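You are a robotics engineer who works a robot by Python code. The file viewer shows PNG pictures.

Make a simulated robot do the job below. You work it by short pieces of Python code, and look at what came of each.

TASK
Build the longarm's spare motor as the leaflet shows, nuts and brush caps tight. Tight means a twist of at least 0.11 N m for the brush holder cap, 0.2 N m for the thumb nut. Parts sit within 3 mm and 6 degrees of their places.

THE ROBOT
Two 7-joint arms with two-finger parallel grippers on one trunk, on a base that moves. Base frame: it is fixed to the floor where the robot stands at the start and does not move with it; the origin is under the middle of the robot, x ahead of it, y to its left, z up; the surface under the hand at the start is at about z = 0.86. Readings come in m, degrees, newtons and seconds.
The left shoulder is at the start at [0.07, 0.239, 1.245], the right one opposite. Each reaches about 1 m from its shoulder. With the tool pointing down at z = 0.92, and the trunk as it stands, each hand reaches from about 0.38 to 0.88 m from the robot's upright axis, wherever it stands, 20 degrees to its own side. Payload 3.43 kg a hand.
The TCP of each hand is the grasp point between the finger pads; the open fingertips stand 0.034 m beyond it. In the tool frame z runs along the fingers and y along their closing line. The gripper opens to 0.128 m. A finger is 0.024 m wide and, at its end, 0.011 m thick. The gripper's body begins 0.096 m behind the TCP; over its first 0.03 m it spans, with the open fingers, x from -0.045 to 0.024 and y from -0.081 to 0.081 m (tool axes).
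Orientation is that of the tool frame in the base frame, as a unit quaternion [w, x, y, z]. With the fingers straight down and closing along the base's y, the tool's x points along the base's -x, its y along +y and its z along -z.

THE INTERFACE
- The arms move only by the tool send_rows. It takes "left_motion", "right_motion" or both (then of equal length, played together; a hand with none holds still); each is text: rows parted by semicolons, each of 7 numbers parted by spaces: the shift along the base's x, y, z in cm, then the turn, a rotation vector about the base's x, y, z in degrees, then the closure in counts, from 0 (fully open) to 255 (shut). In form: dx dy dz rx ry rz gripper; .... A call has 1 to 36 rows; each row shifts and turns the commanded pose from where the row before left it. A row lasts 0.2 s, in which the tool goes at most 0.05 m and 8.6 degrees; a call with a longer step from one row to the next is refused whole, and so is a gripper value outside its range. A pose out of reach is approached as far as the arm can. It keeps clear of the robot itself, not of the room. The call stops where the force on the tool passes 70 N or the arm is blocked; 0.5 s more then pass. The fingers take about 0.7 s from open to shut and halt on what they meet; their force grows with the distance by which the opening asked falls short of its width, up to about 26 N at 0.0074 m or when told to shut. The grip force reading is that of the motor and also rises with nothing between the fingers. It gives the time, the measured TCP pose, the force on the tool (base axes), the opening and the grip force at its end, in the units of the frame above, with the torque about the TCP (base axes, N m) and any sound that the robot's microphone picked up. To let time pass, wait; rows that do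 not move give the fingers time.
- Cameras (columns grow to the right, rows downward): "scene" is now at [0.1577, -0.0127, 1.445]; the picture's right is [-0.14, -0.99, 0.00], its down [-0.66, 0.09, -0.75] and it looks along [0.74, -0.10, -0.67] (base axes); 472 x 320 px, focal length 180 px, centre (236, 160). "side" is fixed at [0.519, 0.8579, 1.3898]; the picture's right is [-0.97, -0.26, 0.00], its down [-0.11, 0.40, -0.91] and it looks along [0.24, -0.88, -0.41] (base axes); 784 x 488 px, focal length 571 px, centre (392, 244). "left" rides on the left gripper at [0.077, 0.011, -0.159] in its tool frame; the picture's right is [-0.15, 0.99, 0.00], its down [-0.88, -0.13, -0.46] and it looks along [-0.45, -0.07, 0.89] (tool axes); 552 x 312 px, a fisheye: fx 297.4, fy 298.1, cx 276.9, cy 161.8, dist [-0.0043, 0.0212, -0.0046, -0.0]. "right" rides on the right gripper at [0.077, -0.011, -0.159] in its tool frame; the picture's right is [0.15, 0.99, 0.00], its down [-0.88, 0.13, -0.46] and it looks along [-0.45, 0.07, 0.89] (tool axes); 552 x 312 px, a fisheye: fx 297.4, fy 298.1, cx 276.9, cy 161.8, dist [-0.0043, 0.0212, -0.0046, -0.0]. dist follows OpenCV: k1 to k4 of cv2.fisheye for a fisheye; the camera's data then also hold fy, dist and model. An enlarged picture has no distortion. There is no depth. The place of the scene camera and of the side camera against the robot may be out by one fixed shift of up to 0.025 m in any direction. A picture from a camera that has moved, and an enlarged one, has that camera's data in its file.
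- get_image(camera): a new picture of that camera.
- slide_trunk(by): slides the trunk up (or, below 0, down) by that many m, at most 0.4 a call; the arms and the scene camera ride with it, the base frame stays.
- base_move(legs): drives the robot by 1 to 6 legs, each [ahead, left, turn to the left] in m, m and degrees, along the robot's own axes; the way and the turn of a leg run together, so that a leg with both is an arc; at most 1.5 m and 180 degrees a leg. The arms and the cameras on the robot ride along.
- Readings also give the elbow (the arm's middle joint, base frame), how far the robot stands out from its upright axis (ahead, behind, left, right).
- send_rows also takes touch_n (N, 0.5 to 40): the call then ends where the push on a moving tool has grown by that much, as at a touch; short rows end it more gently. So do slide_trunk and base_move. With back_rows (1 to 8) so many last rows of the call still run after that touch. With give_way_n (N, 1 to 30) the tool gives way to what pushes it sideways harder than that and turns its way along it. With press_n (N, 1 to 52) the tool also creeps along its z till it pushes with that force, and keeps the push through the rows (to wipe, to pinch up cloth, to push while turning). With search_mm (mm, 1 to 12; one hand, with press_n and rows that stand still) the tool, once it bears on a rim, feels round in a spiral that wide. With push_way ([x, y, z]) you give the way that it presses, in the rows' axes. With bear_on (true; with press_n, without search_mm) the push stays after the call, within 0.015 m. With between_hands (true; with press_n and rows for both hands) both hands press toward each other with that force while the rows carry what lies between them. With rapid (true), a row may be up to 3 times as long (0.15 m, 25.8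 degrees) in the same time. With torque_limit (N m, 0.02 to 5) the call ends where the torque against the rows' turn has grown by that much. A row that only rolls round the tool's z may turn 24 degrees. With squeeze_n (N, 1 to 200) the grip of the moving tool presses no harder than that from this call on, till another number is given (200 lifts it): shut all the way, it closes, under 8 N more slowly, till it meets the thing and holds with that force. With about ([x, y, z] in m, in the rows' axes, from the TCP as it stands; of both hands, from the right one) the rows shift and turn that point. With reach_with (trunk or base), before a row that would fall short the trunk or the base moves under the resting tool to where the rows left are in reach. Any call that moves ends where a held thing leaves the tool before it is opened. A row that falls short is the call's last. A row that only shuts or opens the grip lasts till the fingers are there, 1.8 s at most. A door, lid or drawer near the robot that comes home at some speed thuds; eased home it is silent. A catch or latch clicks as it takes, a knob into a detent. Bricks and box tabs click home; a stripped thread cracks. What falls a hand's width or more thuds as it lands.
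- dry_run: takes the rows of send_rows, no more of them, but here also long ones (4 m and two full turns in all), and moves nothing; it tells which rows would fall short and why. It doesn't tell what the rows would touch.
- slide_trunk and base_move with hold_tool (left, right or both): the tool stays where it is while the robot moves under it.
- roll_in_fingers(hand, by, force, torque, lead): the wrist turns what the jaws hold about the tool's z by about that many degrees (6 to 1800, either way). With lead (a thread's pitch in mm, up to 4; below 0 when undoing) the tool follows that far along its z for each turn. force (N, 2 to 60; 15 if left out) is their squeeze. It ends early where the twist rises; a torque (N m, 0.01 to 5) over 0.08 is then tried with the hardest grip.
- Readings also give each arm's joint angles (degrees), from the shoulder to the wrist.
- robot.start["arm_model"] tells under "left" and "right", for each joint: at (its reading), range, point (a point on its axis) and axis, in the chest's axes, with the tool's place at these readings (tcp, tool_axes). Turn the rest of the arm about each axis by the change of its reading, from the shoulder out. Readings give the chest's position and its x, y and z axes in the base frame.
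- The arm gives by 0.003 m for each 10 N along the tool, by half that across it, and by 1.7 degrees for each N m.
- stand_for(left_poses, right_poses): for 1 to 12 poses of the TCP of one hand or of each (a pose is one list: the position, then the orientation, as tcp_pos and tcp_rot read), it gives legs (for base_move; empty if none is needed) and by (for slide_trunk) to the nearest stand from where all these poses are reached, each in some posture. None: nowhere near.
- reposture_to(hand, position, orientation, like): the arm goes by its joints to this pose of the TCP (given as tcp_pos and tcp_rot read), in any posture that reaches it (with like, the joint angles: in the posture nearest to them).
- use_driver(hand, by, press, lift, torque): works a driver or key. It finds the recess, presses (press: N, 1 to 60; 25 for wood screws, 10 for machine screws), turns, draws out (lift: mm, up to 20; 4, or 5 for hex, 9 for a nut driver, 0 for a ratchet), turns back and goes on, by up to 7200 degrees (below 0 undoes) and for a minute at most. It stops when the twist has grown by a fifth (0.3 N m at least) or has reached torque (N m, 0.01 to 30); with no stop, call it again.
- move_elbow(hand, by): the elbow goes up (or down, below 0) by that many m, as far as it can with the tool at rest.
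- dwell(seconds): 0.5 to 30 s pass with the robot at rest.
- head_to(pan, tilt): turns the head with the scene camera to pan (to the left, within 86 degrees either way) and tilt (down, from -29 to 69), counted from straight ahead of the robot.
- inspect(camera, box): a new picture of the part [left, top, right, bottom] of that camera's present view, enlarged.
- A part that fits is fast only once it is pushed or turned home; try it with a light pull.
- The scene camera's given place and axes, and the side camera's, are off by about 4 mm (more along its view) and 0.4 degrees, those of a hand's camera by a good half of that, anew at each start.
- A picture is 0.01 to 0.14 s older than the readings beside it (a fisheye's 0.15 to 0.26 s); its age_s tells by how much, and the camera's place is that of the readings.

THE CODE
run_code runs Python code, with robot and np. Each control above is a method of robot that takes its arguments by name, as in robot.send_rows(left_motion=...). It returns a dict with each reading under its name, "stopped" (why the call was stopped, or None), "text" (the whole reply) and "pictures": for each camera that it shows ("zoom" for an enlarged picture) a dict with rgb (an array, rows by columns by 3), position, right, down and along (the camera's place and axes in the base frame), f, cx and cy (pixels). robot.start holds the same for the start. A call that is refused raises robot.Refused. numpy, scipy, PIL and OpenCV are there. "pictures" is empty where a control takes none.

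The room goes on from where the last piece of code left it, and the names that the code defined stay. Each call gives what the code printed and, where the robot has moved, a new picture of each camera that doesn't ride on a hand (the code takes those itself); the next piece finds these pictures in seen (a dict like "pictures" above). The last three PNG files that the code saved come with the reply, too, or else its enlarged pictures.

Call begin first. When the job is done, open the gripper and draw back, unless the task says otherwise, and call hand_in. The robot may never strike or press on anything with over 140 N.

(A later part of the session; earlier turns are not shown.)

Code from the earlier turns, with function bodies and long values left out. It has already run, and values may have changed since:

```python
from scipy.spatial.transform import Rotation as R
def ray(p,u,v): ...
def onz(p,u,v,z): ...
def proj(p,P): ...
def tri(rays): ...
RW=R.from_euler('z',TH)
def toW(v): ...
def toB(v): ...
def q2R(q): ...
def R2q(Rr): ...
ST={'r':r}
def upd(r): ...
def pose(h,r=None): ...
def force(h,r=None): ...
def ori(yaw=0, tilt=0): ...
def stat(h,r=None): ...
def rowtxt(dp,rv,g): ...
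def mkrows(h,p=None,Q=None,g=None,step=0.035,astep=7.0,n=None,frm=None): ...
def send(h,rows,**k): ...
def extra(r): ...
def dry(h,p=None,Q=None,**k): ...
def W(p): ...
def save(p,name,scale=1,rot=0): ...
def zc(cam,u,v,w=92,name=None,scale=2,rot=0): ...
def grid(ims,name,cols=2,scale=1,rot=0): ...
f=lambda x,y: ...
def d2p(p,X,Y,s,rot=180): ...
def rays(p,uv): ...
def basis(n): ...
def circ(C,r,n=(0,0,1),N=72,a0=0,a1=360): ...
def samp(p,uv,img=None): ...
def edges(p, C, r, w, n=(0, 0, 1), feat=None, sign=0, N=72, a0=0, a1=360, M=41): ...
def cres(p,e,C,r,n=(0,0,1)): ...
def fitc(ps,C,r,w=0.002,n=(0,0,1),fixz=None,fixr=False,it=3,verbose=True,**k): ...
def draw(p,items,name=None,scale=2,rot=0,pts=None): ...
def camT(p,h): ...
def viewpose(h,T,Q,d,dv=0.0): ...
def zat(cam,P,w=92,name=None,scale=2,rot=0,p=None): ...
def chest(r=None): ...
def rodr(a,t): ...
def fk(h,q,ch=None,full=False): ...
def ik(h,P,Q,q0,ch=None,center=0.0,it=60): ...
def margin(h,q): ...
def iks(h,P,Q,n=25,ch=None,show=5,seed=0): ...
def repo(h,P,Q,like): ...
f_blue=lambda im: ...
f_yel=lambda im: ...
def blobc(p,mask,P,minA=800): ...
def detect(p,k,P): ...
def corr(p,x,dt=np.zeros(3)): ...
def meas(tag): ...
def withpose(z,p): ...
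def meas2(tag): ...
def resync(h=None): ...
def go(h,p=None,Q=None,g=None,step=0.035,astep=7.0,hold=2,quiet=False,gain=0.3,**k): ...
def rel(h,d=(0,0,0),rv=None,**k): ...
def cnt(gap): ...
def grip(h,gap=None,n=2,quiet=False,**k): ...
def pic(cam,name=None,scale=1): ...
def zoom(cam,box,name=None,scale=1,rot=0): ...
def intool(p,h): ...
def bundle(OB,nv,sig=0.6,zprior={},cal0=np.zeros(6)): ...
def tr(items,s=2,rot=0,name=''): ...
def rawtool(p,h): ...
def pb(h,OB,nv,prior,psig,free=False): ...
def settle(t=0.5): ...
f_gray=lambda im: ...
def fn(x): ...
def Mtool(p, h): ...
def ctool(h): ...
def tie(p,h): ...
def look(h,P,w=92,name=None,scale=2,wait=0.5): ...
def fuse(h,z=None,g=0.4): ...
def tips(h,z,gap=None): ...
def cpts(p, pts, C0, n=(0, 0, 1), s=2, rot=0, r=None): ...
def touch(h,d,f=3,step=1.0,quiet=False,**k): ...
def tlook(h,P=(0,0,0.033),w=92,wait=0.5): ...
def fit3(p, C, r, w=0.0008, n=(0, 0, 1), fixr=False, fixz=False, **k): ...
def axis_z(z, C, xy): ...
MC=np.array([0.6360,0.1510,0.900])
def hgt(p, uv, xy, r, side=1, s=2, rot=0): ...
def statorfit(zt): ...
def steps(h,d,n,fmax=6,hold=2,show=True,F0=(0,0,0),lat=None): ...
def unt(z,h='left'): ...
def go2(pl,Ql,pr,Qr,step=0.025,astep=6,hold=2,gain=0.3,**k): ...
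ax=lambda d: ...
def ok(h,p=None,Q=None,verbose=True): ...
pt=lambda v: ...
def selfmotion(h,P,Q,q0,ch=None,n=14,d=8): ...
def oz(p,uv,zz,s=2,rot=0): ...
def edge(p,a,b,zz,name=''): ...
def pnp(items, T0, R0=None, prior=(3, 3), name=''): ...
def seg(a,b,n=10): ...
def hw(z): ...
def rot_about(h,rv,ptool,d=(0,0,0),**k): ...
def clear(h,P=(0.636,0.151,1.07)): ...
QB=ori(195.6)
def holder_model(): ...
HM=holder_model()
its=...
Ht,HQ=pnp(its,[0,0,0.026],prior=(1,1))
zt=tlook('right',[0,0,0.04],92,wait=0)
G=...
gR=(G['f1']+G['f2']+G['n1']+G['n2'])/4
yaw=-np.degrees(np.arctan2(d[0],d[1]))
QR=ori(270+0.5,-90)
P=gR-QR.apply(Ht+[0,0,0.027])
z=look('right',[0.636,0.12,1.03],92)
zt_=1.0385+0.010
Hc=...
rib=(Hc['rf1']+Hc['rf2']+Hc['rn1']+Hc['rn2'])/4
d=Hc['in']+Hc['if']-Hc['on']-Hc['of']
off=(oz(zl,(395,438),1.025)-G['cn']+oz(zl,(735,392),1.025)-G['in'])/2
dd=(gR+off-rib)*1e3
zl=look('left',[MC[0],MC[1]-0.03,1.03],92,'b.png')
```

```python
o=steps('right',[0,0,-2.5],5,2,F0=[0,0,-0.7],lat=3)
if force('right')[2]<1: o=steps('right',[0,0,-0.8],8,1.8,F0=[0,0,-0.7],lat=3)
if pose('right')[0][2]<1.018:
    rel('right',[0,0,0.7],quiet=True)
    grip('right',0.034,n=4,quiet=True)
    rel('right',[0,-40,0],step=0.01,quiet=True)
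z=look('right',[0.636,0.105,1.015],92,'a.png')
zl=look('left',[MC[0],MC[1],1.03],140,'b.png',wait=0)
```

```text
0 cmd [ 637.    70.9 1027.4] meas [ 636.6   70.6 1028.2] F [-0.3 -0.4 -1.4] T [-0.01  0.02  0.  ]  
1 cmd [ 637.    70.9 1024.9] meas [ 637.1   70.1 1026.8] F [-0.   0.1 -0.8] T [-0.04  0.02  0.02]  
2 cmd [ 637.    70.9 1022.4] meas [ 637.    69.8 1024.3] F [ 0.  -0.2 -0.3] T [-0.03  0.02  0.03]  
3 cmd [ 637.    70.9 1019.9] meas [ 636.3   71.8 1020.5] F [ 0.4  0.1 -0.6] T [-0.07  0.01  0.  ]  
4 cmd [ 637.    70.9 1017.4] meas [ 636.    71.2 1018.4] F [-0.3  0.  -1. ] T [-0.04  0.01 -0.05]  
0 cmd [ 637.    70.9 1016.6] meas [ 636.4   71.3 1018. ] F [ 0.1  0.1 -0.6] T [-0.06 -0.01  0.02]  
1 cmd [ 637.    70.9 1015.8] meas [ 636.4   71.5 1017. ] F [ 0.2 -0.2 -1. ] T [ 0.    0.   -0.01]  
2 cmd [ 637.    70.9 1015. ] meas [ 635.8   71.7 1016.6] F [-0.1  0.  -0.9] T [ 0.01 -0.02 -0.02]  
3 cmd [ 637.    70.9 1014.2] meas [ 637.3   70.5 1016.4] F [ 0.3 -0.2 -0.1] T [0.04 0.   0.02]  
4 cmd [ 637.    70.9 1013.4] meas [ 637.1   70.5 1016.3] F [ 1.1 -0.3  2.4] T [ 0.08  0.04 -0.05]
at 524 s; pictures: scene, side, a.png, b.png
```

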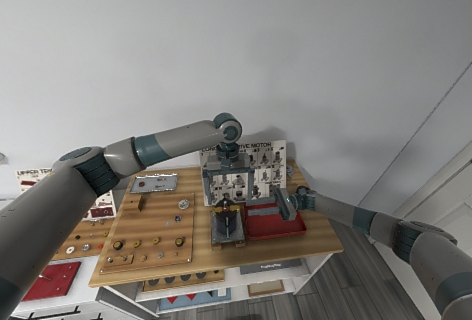

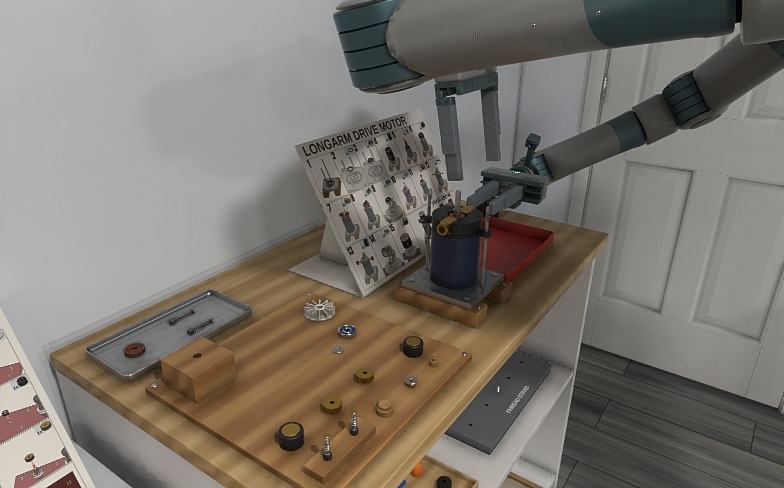

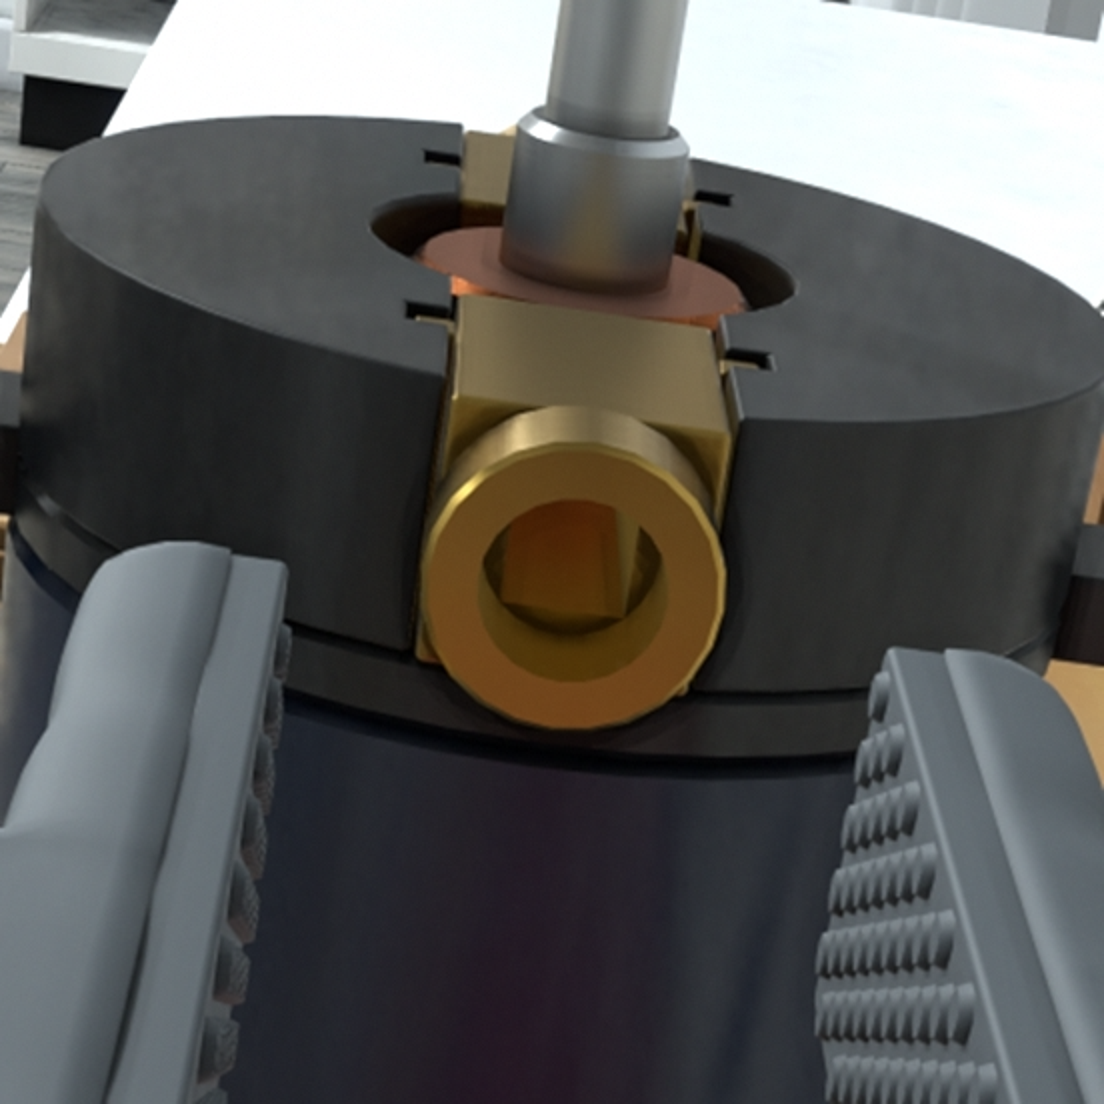

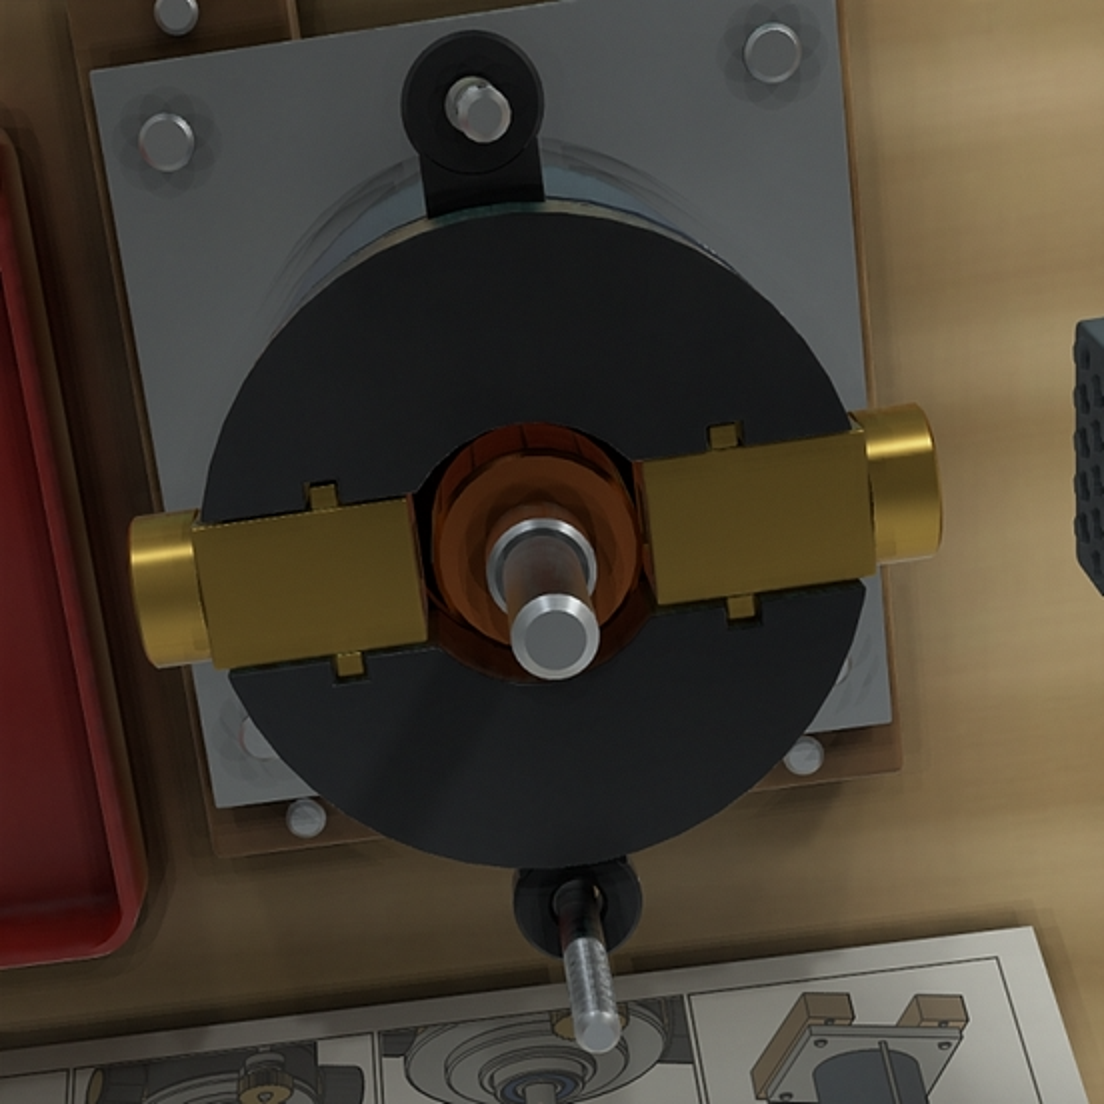

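```python
go('left',[0.58,0.45,1.17],ori(0),quiet=True)
go('right',[0.62,-0.08,1.10],QR,g=0,quiet=True)
assert ok('right',[0.66,-0.22,1.17],ori(270,0))
go('right',[0.66,-0.22,1.17],ori(270,0),quiet=True);clear('right')
p=pic('right');save(p,'a.png',2)
r=upd(robot.head_to(pan=-30,tilt=38))
ps=pic('scene');zs=zat('scene',[0.88,-0.24,0.87],110,'b.png',3,p=ps)
print(r['stands out'],r['robot x, y, heading'])
```

```text
right q [87.1, 62.0, -90.4, 100.6, -91.7, 87.1, -51.0] elbow [ 0.373 -0.407  1.425] link distances [0.636 0.504]
[0.669, 0.299, 0.63, 0.677] [0.1336, 0.1654, -19.7]
at 533 s; pictures: scene, side, a.png, b.png
```

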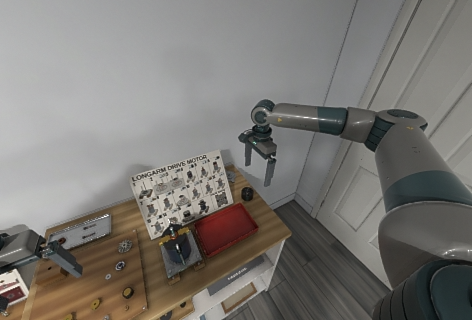

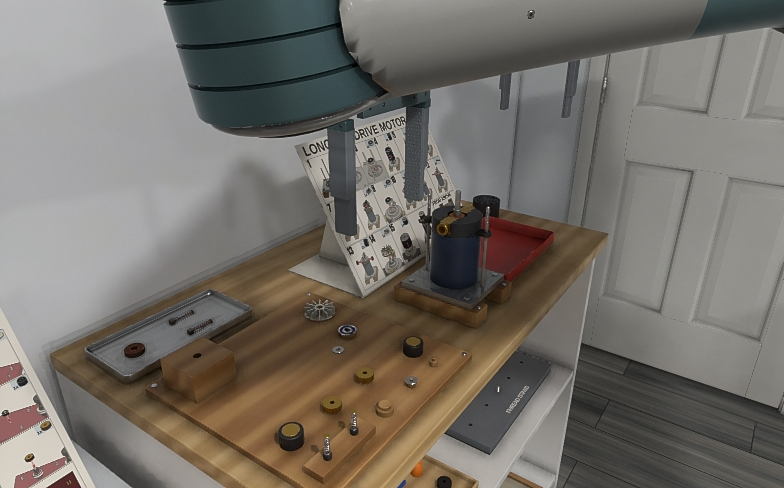

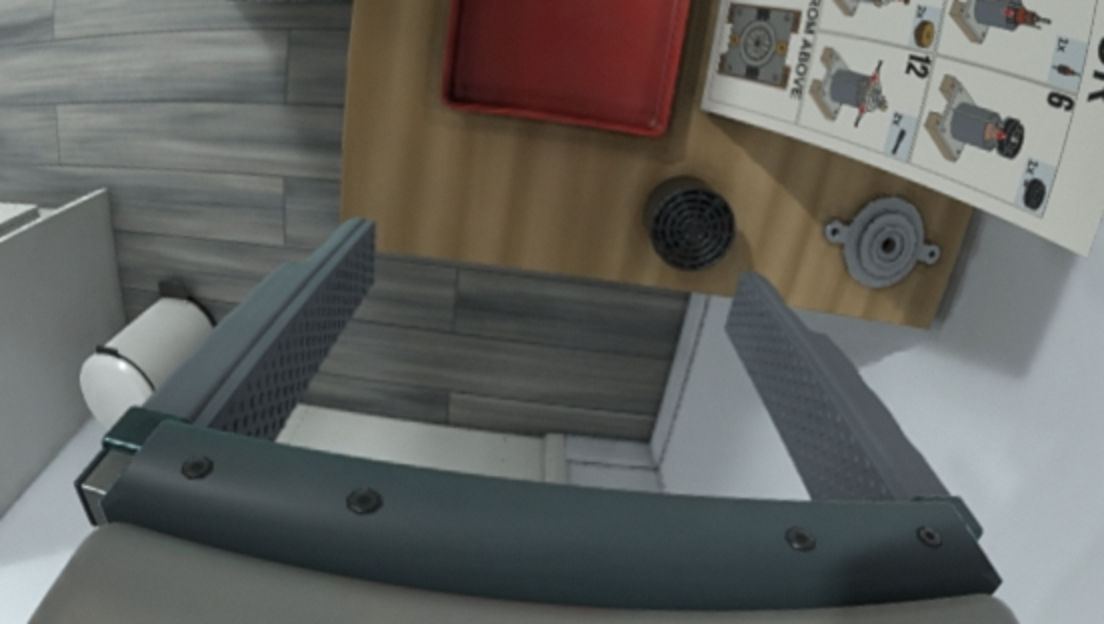

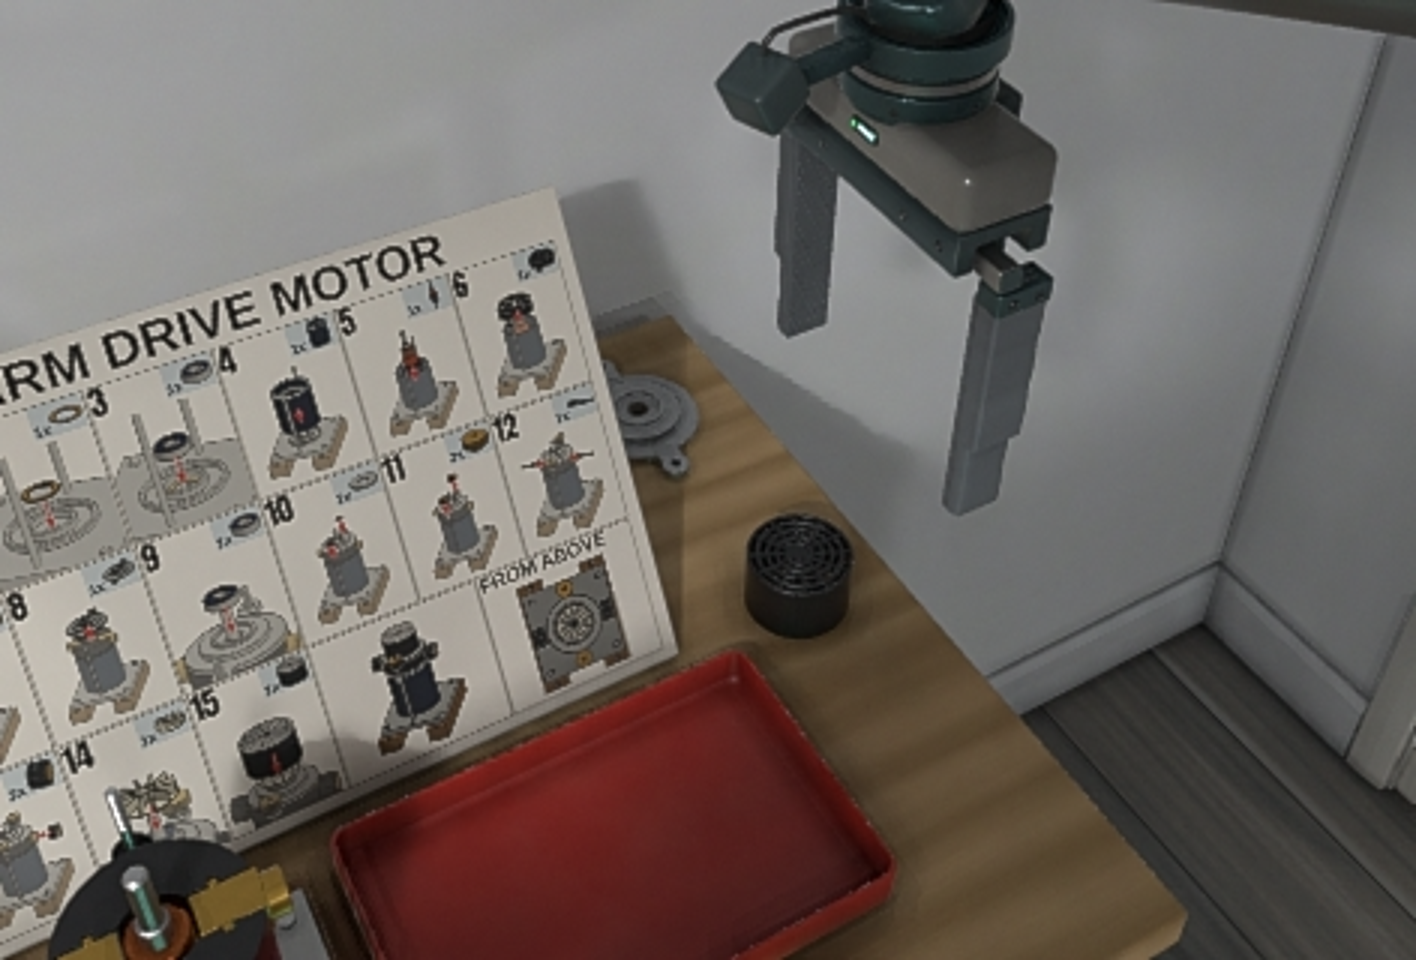

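```python
for n,uv,zz in[('shield',(888,244),0.872),('earN',(834,232),0.866),('earF',(931,253),0.866),('leaf BR',(701,108),0.862),('leaf TR',(1087,255),1.123),('bench BR',(927,328),0.86),('cover',(694,229),0.905),('tray NR',(444,105),0.885)]: print(n,oz(p,uv,zz))
print(tr([(p,(1087,255))],name='x') if False else '')
print(tri([ray(p,*d2p(p,1087,255,2,0)),ray(zs,*d2p(zs,555,187,3,0))]),tri([ray(p,*d2p(p,888,244,2,0)),ray(zs,*d2p(zs,639,409,3,0))]))
print('wall foot',oz(p,(655,470),0.0),oz(p,(690,300),0.0),'side wall/door',oz(p,(548,437),0),oz(p,(300,406),0),'bin',oz(p,(175,295),0.02),'cabinet',oz(p,(105,190),0.0))
ze=zat('right',oz(p,(888,244),0.872),92,'a.png',2,p=p)
def posel(P,Q): return [float(x) for x in toB(P)]+R2q(RW*Q)
r=robot.stand_for(right_poses=[posel([0.96,-0.25,0.895],ori(180)),posel([0.96,-0.25,1.0],ori(180))]);print(r['text'])
```

```text
shield [ 0.9657 -0.2458  0.872 ]
earN [ 0.9098 -0.2473  0.866 ]
earF [ 1.0229 -0.246   0.866 ]
leaf BR [ 0.7676 -0.1692  0.862 ]
leaf TR [ 0.9179 -0.1686  1.123 ]
bench BR [ 1.0581 -0.3243  0.86  ]
cover [ 0.7707 -0.2574  0.905 ]
tray NR [ 0.5722 -0.1945  0.885 ]

(array([ 0.9452, -0.1713,  1.101 ]), [0.0010263765082444629, 0.001026376508244439]) (array([ 0.9905, -0.2507,  0.841 ]), [0.0035392135092196593, 0.0035392135092196025])
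wall foot [ 1.1061 -1.232   0.    ] [ 1.0687 -0.6851  0.    ] side wall/door [ 0.7766 -1.1508  0.    ] [ 0.0535 -1.1666  0.    ] bin [-0.3126 -0.8515  0.02  ] cabinet [-0.5468 -0.5681  0.    ]
legs: [[0.075, -0.225, 0.0], [0.0, 0.0, 60.0]]
by: -0.2
at 533 s; pictures: scene, side, a.png
```

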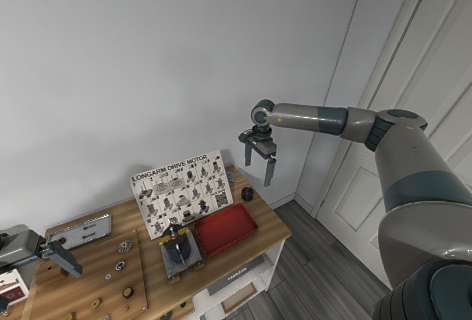

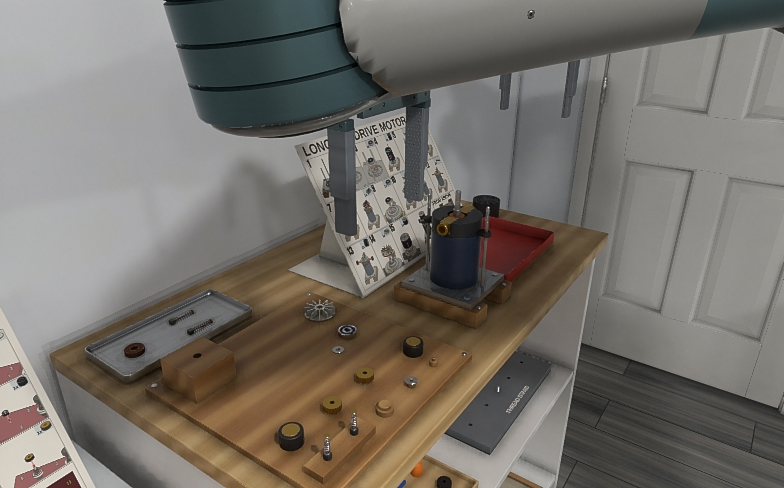

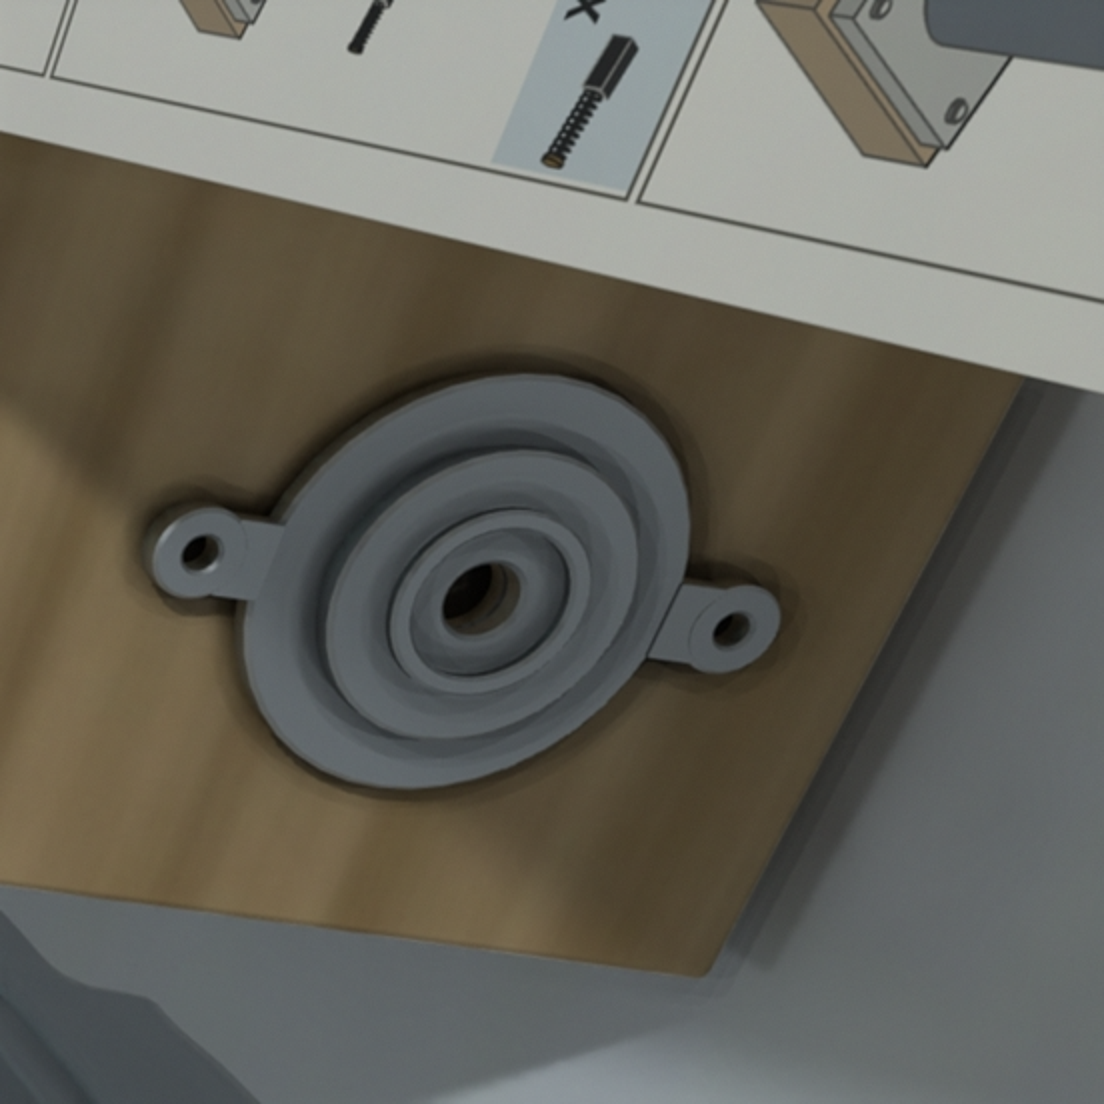

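```python
def chest_at(x,y,hd,z):
    A=R.from_euler('z',hd,degrees=True).as_matrix();return (np.array([x,y,z])+A@[0.005,-0.004,0],A)
print(chest())
ch=chest_at(0.09,-0.13,35,1.33)
for Q_ in(ori(90),ori(270)):
    q,e=ik('right',np.array([0.966,-0.246,0.90]),Q_,[87,62,-90,100,-91,87,100 if Q_.as_matrix()[0,1]<0 else -51],ch,center=0.4);print(q.round(0),e,fk('right',q,ch,True)[2][3])
go('left',[0.47,0.48,1.26],ori(0),quiet=True)
go('right',[0.58,-0.25,1.30],ori(200),quiet=True)
HOME=np.array([*toW([*ST['r']['robot x, y, heading'][:2],0])[:2],ST['r']['robot x, y, heading'][2]+20]);print(HOME)
def basepose(): r=ST['r'];return np.array([*toW([*r['robot x, y, heading'][:2],0])[:2],r['robot x, y, heading'][2]+20])
def drive(legs):
    r=upd(robot.base_move(legs=legs));extra(r);resync();print('base',basepose(),r['stopped']);stat('left');stat('right');return r
drive([[0.0,-0.33,0],[0,0,35]])
r=upd(robot.head_to(pan=-35,tilt=45))
```

```text
(array([0.0761, 0.1962, 1.4373]), array([[ 1.    , -0.0026,  0.0038],
       [ 0.0026,  1.    , -0.0004],
       [-0.0038,  0.0004,  1.    ]]))
[ 68.  55. -84.  56. -94.  74. 127.] 3.178339914000079e-16 [ 0.6882 -0.4126  1.2332]
[ 69.  55. -85.  56. -93.  73. -53.] 7.1139588560877425e-16 [ 0.6887 -0.4124  1.2349]
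[0.069  0.2011 0.3   ]
base [ 0.0732 -0.138  35.8   ] None
left p=[0.2316 0.3207 1.2612] z=[ 0.  0. -1.] y=[-0.578  0.816  0.   ] F=[ 0.6  0.2 -0.5] T=[ 0.02 -0.02 -0.03] gap=0.1276 gf=0.0 stop=None
right p=[ 0.7452 -0.2081  1.2989] z=[-0.001  0.002 -1.   ] y=[ 0.824 -0.566 -0.002] F=[-0.8 -0.3  0.5] T=[-0.02 -0.02  0.02] gap=0.1279 gf=0.0 stop=None
at 544 s; pictures: scene, side
```

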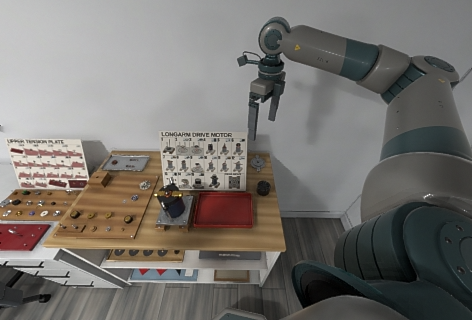

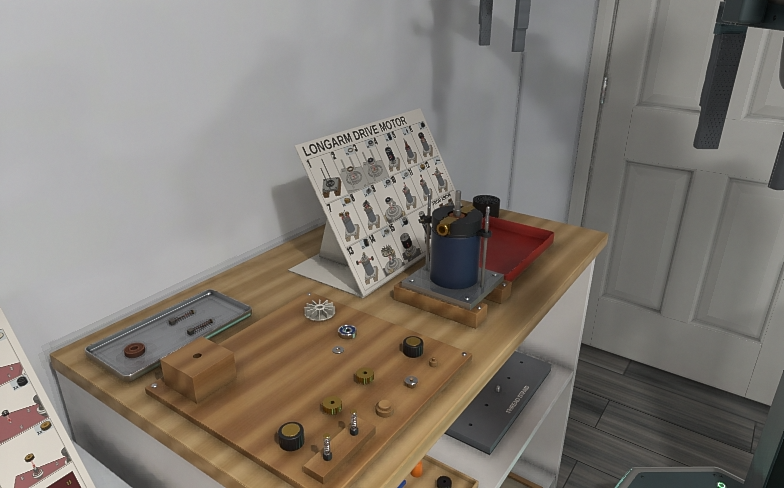

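```python
import inspect as _i
print(stat('left')); print(stat('right'))
print(basepose())
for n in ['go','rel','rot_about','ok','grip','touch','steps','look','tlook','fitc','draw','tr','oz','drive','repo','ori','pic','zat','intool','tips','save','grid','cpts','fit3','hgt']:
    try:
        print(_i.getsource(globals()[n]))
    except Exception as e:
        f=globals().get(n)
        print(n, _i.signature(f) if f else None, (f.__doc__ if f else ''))
```

```text
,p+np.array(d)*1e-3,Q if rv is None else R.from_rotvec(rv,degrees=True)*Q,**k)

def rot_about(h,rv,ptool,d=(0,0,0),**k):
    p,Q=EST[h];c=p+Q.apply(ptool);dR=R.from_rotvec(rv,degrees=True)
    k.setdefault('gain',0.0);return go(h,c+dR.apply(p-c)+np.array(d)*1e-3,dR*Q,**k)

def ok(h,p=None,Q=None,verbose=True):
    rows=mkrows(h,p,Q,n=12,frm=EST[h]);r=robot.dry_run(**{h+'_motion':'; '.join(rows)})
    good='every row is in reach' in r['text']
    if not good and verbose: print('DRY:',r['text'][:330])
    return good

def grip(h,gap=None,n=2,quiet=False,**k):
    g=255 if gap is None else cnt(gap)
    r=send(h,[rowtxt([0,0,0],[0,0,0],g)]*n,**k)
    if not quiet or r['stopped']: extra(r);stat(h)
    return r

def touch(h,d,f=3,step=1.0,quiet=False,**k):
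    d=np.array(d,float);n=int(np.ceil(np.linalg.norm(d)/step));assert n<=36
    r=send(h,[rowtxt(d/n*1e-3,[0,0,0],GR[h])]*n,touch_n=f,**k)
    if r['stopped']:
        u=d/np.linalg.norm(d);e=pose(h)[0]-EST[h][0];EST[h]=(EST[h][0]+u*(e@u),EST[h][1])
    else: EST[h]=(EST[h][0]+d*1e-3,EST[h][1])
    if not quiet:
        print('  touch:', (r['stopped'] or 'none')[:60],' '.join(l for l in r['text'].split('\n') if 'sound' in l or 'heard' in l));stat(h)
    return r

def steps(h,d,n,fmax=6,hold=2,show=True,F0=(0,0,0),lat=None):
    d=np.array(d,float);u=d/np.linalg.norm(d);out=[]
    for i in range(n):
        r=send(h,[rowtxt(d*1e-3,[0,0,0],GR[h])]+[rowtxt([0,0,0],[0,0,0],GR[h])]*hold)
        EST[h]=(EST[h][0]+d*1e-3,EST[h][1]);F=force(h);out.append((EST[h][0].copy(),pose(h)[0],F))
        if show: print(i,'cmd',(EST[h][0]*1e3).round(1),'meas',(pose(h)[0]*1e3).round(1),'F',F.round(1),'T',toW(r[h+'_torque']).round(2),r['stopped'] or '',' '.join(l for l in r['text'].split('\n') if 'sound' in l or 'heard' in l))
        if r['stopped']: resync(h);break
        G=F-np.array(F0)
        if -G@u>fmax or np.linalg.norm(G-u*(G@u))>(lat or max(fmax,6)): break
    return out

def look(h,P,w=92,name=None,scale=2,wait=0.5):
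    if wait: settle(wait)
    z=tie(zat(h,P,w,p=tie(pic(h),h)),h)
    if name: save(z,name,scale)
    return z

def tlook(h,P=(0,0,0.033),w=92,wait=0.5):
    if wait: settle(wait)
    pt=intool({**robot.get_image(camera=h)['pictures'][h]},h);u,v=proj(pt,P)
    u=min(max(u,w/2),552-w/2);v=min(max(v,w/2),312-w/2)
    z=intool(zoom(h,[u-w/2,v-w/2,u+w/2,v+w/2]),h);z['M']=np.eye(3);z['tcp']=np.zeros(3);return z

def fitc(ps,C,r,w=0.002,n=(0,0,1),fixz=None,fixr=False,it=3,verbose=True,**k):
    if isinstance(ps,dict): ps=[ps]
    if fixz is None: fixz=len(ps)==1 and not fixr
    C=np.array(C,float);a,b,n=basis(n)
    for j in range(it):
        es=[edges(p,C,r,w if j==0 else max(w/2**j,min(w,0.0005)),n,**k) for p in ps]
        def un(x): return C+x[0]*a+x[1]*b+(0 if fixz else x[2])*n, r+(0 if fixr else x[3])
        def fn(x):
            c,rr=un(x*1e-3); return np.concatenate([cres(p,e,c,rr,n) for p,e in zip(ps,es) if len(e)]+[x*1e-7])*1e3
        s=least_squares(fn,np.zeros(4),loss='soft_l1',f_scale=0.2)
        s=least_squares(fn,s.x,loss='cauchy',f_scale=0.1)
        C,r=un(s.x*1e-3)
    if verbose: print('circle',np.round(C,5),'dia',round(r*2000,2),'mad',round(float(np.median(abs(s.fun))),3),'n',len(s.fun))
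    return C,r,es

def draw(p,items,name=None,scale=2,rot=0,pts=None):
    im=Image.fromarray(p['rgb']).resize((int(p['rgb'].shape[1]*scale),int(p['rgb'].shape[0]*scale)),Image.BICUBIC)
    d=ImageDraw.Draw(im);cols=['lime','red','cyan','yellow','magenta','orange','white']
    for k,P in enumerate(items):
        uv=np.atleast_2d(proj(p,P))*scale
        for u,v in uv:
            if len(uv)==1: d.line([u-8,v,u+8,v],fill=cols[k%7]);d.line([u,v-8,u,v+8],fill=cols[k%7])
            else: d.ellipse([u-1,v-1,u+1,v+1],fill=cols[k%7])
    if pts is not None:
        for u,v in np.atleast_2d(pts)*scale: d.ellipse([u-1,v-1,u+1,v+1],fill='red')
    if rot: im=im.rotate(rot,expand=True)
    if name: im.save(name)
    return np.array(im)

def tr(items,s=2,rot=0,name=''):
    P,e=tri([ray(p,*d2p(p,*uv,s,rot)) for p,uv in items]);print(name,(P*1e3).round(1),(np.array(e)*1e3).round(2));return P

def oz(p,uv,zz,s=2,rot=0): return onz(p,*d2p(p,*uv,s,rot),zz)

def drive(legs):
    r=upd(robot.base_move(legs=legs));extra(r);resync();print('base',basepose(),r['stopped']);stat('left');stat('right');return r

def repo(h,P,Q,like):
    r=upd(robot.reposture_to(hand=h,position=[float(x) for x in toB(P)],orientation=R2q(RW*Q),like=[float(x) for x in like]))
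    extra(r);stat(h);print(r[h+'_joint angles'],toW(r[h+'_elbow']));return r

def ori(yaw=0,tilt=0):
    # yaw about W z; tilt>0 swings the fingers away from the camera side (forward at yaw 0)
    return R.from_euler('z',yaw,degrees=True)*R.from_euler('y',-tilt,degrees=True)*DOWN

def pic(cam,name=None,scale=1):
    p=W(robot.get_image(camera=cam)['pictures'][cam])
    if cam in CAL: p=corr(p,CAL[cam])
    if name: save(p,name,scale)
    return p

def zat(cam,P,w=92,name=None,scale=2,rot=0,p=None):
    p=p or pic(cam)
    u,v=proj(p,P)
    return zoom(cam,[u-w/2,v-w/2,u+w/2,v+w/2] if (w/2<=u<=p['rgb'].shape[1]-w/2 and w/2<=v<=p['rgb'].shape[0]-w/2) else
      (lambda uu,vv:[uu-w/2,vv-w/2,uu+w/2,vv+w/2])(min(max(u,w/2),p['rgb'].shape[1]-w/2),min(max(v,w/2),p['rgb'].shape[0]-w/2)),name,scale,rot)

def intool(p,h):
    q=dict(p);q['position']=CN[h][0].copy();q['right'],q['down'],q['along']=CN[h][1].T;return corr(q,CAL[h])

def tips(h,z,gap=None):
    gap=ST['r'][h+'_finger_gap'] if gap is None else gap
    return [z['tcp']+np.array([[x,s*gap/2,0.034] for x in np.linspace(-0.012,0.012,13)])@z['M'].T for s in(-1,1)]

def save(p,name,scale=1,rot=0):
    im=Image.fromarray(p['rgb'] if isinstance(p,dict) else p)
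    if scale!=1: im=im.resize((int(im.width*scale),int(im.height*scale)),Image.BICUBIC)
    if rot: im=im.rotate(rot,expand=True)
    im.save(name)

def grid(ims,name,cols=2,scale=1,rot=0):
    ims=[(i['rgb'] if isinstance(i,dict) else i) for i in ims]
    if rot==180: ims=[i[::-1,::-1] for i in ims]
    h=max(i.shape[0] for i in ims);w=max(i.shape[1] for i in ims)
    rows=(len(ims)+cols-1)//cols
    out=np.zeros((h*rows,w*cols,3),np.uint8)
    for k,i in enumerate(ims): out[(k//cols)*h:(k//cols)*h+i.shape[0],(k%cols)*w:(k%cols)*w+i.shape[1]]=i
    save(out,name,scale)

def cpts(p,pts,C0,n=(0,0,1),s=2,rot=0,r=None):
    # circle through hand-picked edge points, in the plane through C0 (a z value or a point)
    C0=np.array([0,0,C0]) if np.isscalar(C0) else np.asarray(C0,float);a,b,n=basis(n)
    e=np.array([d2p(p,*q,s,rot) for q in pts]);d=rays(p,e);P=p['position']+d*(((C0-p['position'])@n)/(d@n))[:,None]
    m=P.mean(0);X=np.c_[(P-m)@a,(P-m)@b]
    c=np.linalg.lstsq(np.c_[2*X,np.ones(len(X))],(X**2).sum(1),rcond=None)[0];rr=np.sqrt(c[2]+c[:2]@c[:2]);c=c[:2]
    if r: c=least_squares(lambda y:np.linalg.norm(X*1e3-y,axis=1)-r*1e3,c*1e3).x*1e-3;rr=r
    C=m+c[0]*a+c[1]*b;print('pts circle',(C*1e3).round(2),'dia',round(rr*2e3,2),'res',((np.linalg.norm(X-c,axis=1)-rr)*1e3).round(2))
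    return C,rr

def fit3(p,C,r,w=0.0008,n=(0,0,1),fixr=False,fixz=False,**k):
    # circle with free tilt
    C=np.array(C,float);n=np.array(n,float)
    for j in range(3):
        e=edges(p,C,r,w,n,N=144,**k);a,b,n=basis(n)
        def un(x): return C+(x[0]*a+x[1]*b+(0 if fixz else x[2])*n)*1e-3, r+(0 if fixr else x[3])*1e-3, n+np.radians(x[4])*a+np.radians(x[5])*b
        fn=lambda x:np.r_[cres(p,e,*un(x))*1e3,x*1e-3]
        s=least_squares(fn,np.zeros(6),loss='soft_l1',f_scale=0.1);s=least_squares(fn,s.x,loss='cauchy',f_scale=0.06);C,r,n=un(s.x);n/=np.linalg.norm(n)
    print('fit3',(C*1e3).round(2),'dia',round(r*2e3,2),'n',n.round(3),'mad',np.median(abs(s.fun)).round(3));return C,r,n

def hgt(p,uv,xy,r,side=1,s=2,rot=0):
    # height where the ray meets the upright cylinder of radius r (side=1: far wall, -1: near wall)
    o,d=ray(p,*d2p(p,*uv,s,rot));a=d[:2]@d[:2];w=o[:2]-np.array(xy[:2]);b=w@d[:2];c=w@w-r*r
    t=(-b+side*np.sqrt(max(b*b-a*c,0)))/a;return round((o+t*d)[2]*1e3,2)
at 544 s; pictures: none, as the robot has not moved
```

```python
stat('left');stat('right');print(basepose())
import os,glob
print(os.getcwd());fs=sorted(glob.glob('*.png'),key=os.path.getmtime);print(fs[:40]);print(len(fs))
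pic('scene','s.png',2);pic('right','r.png',2)
```

```text
left p=[0.231  0.3229 1.2602] z=[ 0.001 -0.002 -1.   ] y=[-0.578  0.816 -0.002] F=[-0.2 -0.2 -0.2] T=[-0.04  0.01  0.01] gap=0.1276 gf=0.0 stop=None
right p=[ 0.7448 -0.2078  1.2991] z=[-0.001  0.002 -1.   ] y=[ 0.824 -0.566 -0.002] F=[-0.7 -0.5  0.7] T=[ 0.01 -0.01 -0.02] gap=0.1279 gf=0.0 stop=None
[ 0.0733 -0.1379 35.7   ]
/workdir/runs/start0
['c.png', 'b.png', 'a.png']
3
at 544 s; pictures: s.png, r.png
```

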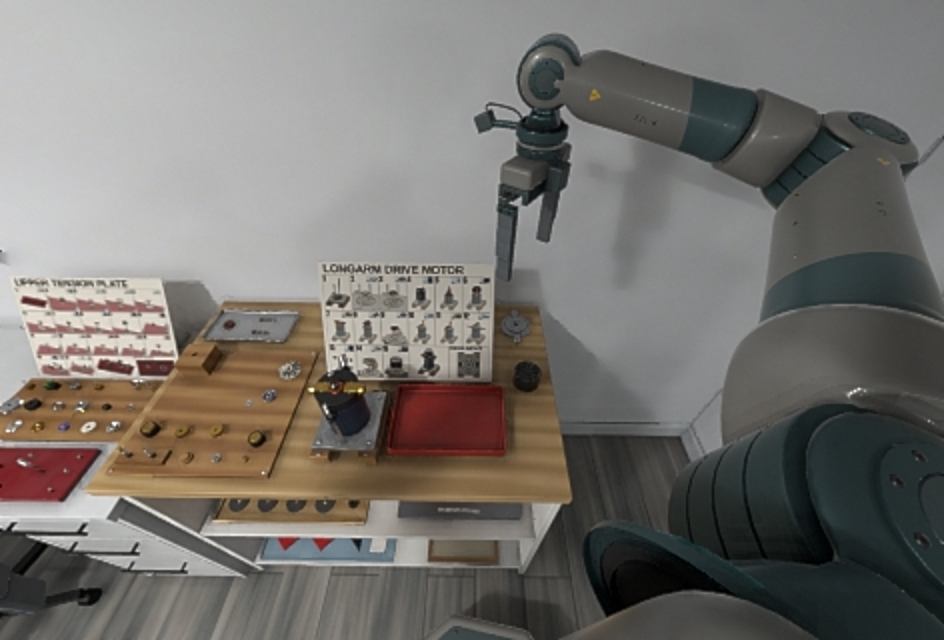

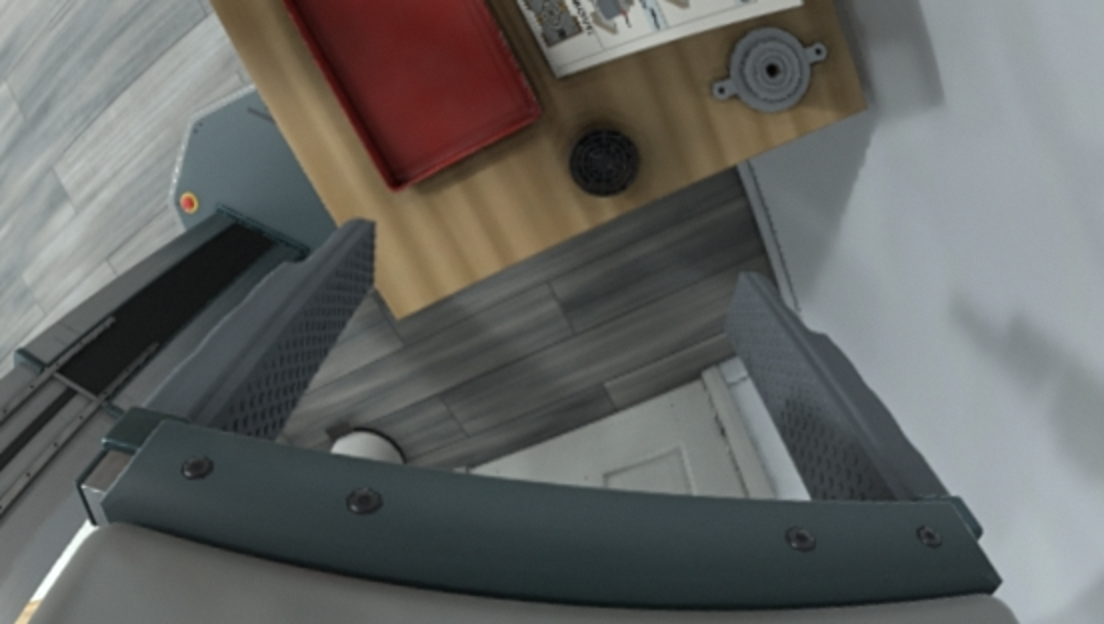

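```python
z1=look('right',(0.966,-0.246,0.87),80,'a.png',2,wait=0)
zs=zoom('scene',[155,128,250,195],'b.png',3)
print(z1['rgb'].shape, zs['rgb'].shape)
print(ST['r']['right_joint angles'],chest()[0])
```

```text
(552, 552, 3) (320, 472, 3)
[100.5, 71.9, -86.8, 111.6, -82.1, 100.9, 20.6] [ 0.0766 -0.1377  1.4362]
at 544 s; pictures: a.png, b.png
```

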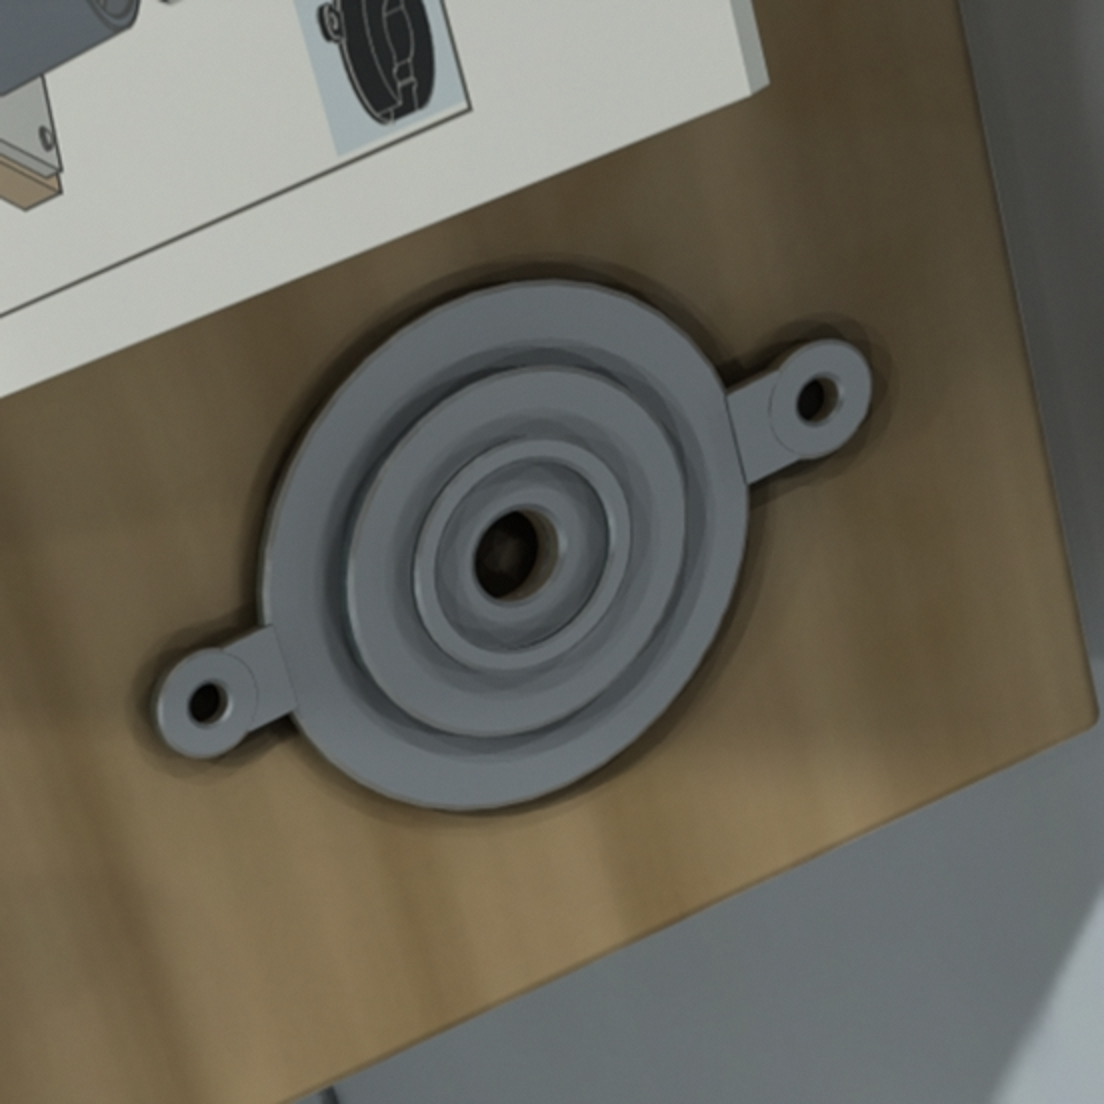

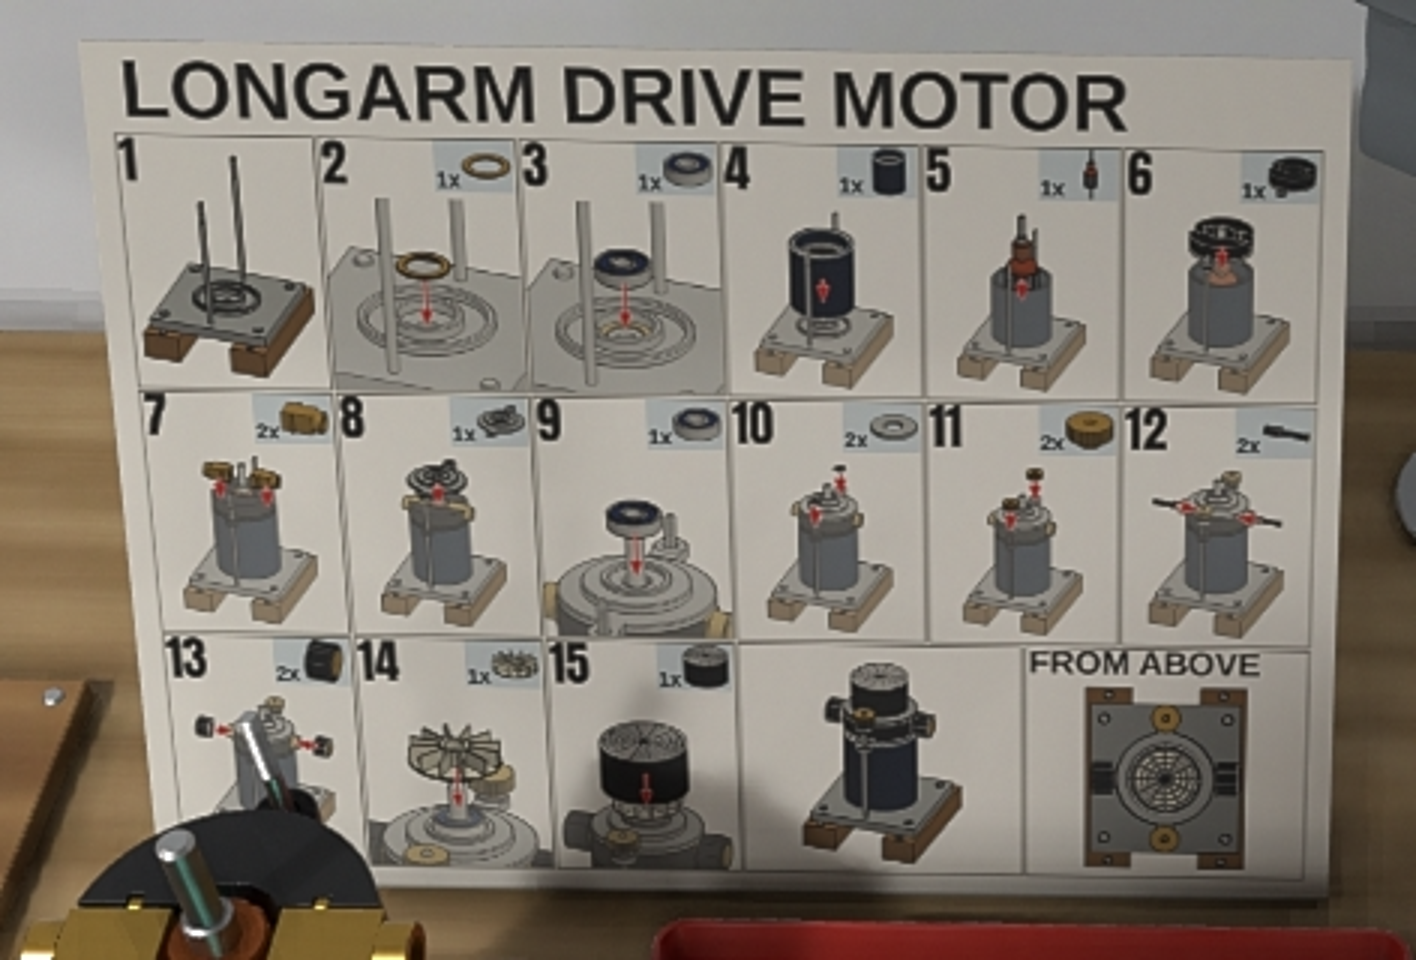

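```python
r=upd(robot.slide_trunk(by=-0.09));extra(r);resync();stat('right');stat('left')
P=(0.80,-0.27,1.21)
if ok('right',P,ori(160)): go('right',P,ori(160))
print(ST['r']['right_joint angles'])
P=(0.93,-0.27,1.10)
print(ok('right',P,ori(90)))
```

```text
right p=[ 0.7452 -0.2073  1.2093] z=[-0.001  0.002 -1.   ] y=[ 0.824 -0.566 -0.002] F=[ 0.1 -0.4 -0.6] T=[-0.01 -0.    0.  ] gap=0.1279 gf=0.1 stop=None
left p=[0.2314 0.3213 1.1706] z=[ 0.001 -0.002 -1.   ] y=[-0.576  0.817 -0.002] F=[ 0.  -0.4 -0.2] T=[0.01 0.01 0.  ] gap=0.1276 gf=0.1 stop=None
  >> right joints allow a turn about the tool's z of: [90.0, -250.0]
right p=[ 0.8    -0.2725  1.2107] z=[ 0.002  0.002 -1.   ] y=[-0.344 -0.939 -0.003] F=[ 0.2 -0.3 -0.2] T=[-0.01 -0.   -0.01] gap=0.1279 gf=0.1 stop=None
     err [ 0.  -2.5  0.7] [ 0.11 -0.11 -0.13]
[96.4, 76.3, -83.3, 102.4, -85.9, 102.0, 82.3]
True
at 548 s; pictures: scene, side
```

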